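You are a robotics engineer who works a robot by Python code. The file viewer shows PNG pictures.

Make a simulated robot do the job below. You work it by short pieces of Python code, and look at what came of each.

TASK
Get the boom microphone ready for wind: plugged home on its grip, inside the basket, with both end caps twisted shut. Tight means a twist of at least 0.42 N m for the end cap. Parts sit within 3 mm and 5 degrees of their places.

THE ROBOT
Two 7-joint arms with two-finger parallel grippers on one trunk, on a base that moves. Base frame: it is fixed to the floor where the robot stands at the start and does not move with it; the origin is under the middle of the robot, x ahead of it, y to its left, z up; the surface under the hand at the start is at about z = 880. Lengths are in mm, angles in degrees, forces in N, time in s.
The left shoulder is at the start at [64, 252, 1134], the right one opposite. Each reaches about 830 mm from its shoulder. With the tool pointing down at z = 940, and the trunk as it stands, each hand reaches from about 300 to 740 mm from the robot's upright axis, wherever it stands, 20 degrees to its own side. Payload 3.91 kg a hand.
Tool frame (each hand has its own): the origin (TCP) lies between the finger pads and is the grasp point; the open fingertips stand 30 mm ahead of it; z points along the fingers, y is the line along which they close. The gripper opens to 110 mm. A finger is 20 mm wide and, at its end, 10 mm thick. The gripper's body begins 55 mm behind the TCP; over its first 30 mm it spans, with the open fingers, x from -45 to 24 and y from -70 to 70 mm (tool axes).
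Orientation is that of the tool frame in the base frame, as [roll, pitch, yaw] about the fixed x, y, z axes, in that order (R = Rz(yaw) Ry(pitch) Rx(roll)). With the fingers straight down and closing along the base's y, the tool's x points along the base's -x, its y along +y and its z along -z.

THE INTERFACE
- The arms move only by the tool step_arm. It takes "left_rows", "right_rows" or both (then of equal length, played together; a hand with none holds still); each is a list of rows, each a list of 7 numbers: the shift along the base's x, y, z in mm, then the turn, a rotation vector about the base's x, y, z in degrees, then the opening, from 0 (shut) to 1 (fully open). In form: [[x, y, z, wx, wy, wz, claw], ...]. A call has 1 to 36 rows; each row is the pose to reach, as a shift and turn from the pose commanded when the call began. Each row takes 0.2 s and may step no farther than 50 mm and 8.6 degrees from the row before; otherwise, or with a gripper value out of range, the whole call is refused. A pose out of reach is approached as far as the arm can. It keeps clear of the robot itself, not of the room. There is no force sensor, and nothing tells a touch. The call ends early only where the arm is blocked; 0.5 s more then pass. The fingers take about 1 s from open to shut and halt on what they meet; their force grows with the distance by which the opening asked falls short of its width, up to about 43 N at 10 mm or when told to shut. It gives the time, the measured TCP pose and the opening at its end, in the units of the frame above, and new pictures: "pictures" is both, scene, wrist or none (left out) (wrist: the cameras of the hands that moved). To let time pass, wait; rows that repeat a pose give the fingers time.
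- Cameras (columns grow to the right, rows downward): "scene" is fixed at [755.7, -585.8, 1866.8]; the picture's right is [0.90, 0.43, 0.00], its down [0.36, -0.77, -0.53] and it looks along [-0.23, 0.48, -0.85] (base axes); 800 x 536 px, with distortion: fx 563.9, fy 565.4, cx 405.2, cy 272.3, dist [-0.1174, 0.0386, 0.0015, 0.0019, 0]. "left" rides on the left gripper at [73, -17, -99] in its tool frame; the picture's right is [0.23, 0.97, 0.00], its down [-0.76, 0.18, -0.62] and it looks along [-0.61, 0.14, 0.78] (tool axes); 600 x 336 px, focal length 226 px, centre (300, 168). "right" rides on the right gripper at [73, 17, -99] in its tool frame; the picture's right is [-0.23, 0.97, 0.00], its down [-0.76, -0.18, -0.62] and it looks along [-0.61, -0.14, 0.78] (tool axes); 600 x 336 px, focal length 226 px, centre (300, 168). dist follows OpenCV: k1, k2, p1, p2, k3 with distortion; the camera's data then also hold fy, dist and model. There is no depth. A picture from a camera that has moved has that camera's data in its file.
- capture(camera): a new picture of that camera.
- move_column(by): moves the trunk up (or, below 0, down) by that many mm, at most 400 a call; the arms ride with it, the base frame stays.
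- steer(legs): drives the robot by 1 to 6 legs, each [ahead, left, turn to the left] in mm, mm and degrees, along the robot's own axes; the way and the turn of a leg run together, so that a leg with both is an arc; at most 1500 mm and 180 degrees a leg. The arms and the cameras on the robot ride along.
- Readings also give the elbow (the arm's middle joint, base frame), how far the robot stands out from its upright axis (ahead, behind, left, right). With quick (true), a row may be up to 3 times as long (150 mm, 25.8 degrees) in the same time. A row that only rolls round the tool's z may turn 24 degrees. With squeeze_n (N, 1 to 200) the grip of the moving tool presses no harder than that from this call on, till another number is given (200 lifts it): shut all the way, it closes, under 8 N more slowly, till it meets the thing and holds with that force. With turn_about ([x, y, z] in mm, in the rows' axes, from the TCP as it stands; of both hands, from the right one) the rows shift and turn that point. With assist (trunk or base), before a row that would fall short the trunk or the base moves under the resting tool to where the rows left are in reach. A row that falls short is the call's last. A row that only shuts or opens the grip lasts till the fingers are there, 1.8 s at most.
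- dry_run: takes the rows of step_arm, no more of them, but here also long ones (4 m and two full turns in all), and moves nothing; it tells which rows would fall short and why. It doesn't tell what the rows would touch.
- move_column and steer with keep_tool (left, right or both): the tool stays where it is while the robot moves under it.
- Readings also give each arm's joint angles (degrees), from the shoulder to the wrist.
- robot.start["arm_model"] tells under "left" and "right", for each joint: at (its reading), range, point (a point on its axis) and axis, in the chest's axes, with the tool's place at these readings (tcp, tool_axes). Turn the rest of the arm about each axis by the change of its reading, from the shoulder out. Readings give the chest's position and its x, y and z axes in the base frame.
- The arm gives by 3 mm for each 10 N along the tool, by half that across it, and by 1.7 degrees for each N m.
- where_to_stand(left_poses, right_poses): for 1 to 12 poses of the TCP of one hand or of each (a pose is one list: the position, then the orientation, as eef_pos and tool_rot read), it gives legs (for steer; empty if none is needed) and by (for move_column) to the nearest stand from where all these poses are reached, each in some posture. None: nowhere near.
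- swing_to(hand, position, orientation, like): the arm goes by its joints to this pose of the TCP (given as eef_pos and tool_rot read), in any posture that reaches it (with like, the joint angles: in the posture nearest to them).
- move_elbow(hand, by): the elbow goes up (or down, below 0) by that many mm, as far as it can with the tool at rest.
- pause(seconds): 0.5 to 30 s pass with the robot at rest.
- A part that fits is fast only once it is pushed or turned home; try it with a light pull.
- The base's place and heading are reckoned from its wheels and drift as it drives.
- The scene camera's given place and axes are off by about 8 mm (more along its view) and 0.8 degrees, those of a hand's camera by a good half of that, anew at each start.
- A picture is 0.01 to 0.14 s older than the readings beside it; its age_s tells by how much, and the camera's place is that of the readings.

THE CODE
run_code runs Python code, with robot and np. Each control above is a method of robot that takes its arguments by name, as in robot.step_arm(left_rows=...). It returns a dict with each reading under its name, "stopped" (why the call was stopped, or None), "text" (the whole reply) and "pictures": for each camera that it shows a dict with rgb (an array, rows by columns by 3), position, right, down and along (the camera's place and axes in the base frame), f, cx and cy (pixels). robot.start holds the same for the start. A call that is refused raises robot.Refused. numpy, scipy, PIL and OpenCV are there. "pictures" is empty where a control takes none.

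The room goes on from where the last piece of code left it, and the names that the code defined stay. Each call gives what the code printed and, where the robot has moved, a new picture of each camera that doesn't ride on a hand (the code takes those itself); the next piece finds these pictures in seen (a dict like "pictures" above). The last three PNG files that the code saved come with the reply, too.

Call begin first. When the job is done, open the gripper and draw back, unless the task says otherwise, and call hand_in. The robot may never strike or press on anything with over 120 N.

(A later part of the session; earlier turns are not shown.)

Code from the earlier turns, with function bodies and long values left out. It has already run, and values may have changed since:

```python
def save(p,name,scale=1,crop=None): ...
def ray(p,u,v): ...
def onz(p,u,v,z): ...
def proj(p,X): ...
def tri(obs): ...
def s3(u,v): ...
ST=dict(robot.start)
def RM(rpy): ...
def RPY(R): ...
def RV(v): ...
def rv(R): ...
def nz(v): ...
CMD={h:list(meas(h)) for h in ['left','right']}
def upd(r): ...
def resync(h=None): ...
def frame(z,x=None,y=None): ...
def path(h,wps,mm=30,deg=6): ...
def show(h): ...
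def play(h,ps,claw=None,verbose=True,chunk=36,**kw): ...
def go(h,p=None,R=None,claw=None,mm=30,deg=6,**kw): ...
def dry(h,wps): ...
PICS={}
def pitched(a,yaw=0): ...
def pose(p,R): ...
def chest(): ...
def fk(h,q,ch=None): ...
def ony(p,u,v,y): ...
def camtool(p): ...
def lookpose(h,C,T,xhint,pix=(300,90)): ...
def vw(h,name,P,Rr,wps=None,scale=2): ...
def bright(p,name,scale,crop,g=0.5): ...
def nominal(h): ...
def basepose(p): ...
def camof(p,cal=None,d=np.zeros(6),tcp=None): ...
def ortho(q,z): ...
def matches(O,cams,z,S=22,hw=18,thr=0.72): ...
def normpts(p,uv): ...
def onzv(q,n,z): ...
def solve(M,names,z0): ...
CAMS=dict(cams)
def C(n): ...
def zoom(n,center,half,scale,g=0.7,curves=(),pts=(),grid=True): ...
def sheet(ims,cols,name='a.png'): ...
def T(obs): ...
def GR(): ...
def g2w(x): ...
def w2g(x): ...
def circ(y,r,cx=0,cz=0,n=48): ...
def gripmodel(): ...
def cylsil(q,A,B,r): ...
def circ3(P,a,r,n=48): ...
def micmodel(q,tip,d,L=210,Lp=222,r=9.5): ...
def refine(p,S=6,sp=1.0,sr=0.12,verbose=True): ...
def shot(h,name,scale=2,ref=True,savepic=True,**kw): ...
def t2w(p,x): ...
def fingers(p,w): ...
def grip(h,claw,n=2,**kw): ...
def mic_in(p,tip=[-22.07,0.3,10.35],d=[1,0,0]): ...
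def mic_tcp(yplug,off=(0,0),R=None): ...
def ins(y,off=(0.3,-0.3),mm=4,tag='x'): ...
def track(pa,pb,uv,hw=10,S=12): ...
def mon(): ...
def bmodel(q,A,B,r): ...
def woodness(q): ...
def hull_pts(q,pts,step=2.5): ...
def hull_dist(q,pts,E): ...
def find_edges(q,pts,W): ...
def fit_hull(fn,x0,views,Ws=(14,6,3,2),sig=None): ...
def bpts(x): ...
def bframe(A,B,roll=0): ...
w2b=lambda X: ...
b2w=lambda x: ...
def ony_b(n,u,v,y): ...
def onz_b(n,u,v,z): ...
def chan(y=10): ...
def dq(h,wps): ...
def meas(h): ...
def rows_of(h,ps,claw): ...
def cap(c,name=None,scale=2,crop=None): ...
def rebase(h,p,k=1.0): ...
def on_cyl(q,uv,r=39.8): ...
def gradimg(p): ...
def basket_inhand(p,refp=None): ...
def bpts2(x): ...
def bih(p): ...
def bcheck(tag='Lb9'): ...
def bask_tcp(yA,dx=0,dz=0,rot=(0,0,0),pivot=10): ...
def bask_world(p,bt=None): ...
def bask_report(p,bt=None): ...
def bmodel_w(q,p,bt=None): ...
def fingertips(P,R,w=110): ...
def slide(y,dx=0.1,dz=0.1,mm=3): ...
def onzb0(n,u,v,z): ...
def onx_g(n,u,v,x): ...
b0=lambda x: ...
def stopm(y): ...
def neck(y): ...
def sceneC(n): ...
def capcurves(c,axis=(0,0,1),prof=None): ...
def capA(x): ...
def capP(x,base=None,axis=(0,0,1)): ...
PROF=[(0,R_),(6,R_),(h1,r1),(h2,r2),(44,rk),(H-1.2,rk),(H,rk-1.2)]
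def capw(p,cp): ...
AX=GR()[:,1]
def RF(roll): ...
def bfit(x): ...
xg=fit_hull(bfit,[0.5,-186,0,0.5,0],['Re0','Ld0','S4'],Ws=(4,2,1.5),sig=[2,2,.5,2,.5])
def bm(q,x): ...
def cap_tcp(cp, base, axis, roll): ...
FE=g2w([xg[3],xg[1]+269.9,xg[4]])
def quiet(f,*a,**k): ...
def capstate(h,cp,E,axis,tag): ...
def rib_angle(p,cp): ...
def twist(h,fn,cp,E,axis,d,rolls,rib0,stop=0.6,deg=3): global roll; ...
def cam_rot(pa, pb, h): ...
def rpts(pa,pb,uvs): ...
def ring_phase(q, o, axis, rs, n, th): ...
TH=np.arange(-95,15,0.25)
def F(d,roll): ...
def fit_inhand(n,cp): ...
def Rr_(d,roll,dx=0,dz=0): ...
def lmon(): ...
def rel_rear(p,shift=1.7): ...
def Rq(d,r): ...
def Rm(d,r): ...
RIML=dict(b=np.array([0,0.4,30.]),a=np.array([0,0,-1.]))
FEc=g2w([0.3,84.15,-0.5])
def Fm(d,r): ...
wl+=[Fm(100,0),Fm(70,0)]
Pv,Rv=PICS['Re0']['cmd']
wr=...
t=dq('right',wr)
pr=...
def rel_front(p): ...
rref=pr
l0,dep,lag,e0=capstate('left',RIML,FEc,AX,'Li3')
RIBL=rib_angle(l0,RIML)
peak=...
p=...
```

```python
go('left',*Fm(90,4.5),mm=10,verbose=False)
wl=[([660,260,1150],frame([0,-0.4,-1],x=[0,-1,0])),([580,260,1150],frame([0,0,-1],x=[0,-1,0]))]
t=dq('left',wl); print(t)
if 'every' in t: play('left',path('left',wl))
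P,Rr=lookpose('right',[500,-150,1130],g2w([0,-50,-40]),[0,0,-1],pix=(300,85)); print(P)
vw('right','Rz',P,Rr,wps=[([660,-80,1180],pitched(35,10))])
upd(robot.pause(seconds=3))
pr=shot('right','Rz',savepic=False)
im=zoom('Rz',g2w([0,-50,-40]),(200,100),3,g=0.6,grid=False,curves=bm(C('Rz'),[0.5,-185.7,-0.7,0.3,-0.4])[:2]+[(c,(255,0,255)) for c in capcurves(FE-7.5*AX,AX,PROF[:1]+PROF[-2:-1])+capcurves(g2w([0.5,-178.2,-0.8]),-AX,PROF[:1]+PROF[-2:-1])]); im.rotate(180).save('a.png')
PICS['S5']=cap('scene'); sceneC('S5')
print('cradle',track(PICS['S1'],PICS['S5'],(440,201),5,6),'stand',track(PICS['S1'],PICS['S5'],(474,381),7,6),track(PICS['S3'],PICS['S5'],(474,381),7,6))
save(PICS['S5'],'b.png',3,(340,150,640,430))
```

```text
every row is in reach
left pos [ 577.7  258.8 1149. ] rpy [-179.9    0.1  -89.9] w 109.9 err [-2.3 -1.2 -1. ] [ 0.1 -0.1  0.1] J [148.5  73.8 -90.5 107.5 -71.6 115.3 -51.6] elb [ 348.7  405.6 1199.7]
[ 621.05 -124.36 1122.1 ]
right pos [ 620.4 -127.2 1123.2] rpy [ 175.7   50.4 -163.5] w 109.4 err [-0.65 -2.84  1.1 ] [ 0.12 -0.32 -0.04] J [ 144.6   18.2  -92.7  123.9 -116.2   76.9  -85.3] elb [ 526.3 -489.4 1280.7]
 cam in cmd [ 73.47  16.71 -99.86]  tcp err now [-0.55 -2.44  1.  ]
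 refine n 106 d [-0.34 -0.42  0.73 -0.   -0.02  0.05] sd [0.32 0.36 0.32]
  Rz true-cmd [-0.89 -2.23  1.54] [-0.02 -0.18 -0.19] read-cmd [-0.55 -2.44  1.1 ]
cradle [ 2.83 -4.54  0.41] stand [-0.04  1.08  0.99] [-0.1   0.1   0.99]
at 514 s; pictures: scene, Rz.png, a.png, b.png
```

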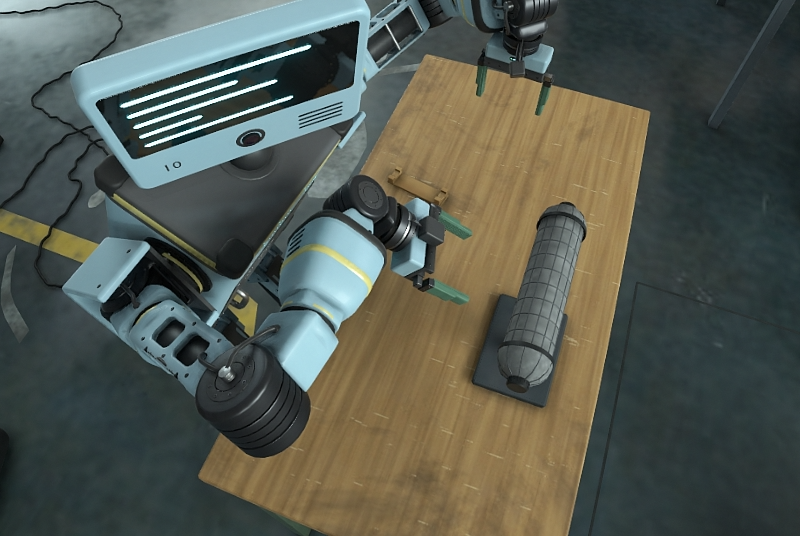

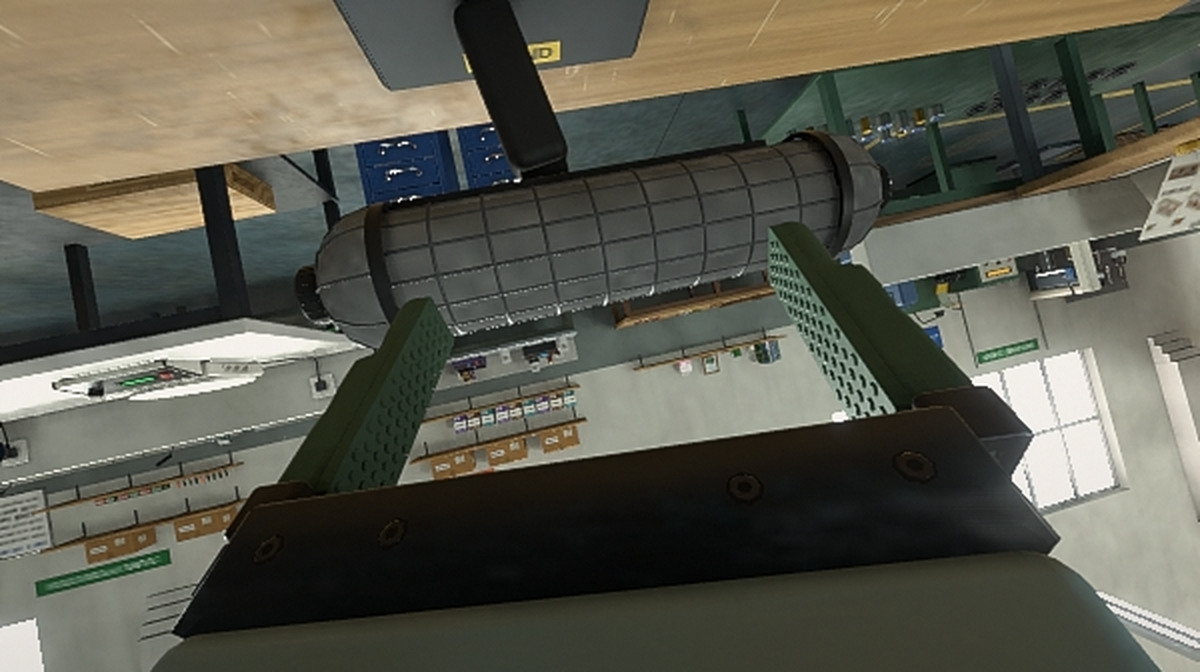

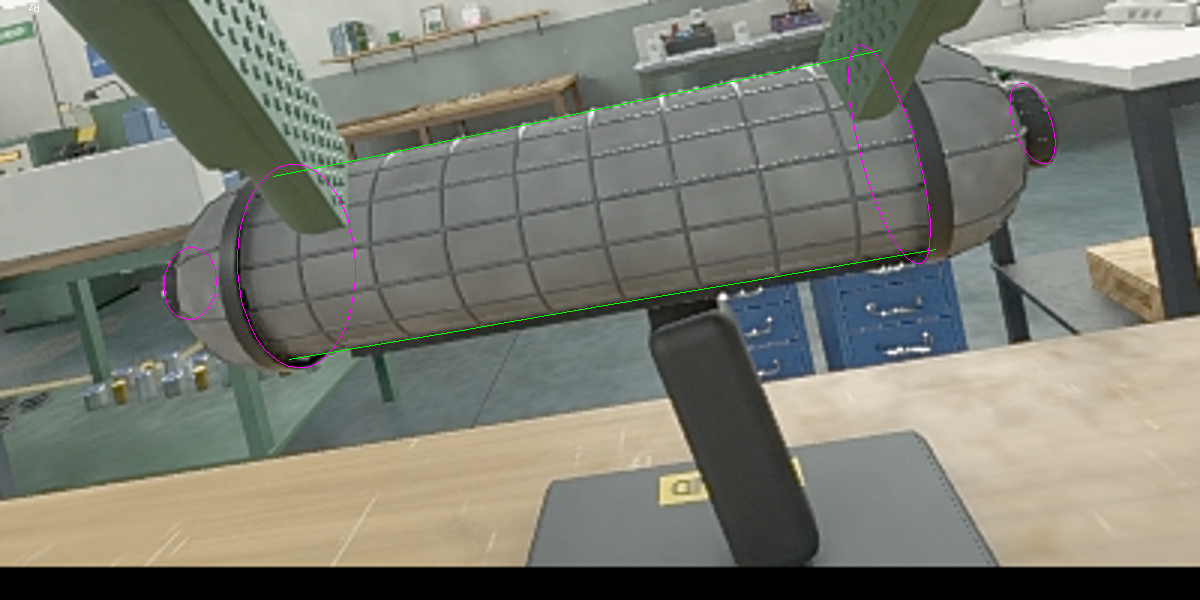

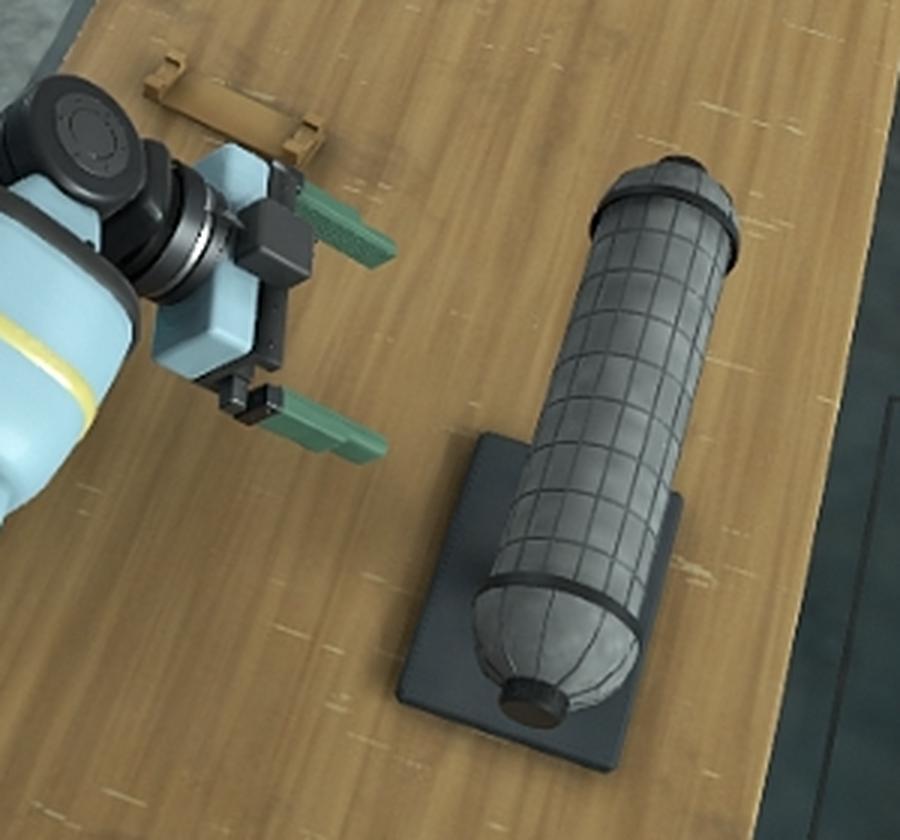

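```python
vw('right','Rz2',[560,-380,1160],pitched(20))
show('left'); print(ST['left_gripper_width'],ST['right_gripper_width'])
PICS['S6']=cap('scene'); sceneC('S6')
for uv in [(518,383),(563,208),(535,300),(474,381)]: print(track(PICS['S5'],PICS['S6'],uv,7,6))
sheet([zoom(n,[418,186],(45,35),6) for n in ['S1','S6']],2)
```

```text
right pos [ 557.5 -381.9 1159.1] rpy [ 179.9   20.  -179.8] w 109.4 err [-2.5 -1.9 -0.9] [0.09 0.   0.23] J [ 152.2   55.7  -86.5  129.1  -73.1   96.7 -105.9] elb [ 404.8 -670.1 1255.7]
 cam in cmd [ 73.62  13.7  -99.16]  tcp err now [-2.6 -2.1 -0.9]
left pos [ 578.5  259.2 1150.1] rpy [179.9   0.  -90. ] w 109.9 err [-1.5 -0.8  0.1] [0.  0.1 0. ] J [148.5  73.8 -90.3 107.2 -71.4 115.5 -51.7] elb [ 344.6  404.2 1196.6]
109.9 109.4
[-0.07 -0.06  1.  ]
[ 0.01 -0.05  1.  ]
[-0.06  0.02  1.  ]
[-0.02  0.02  1.  ]
at 517 s; pictures: scene, Rz2.png, a.png
```

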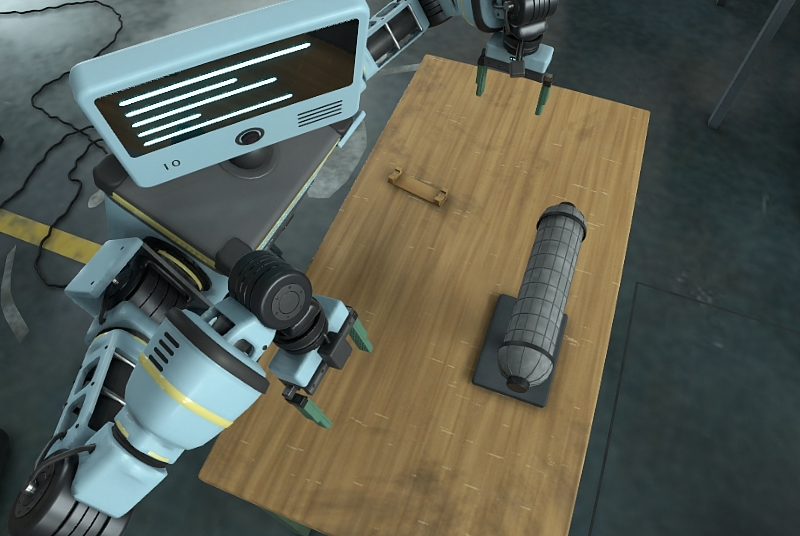

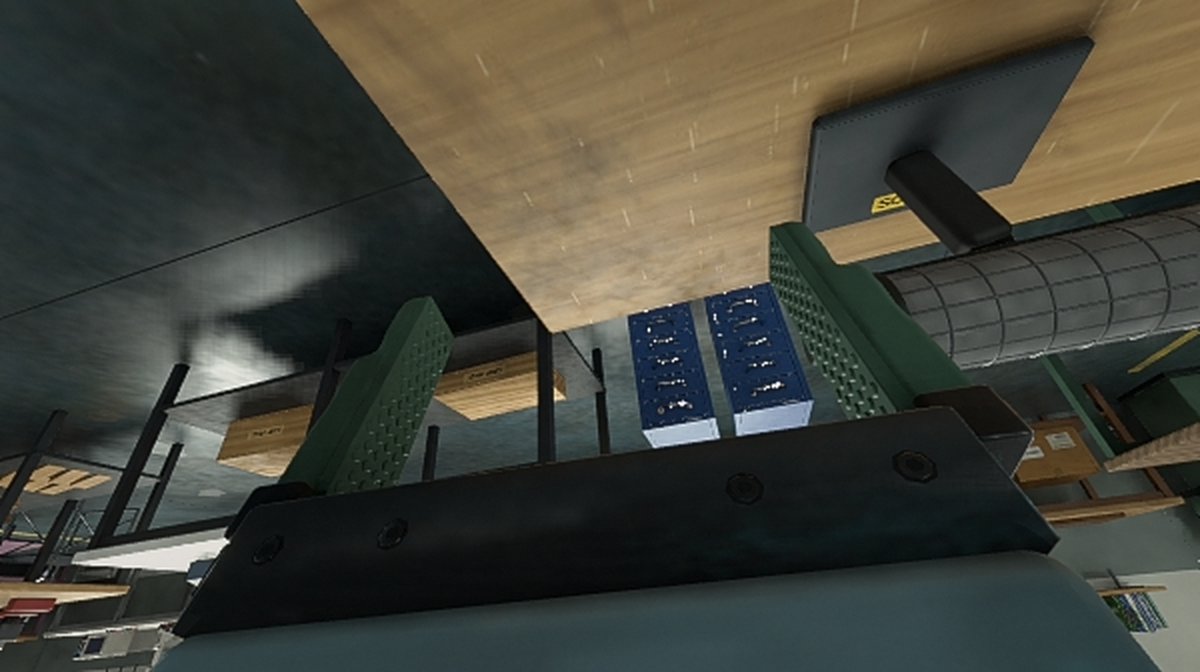

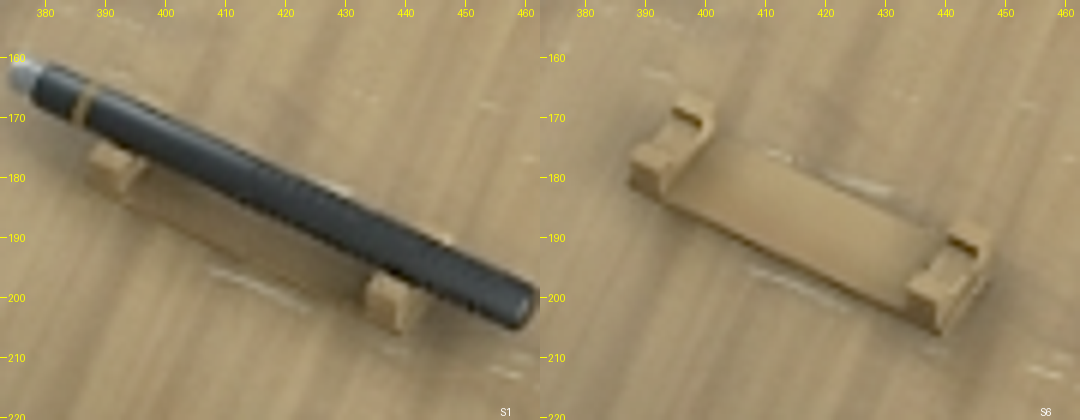

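Request:
hand_in()

```text
Handed in.
```

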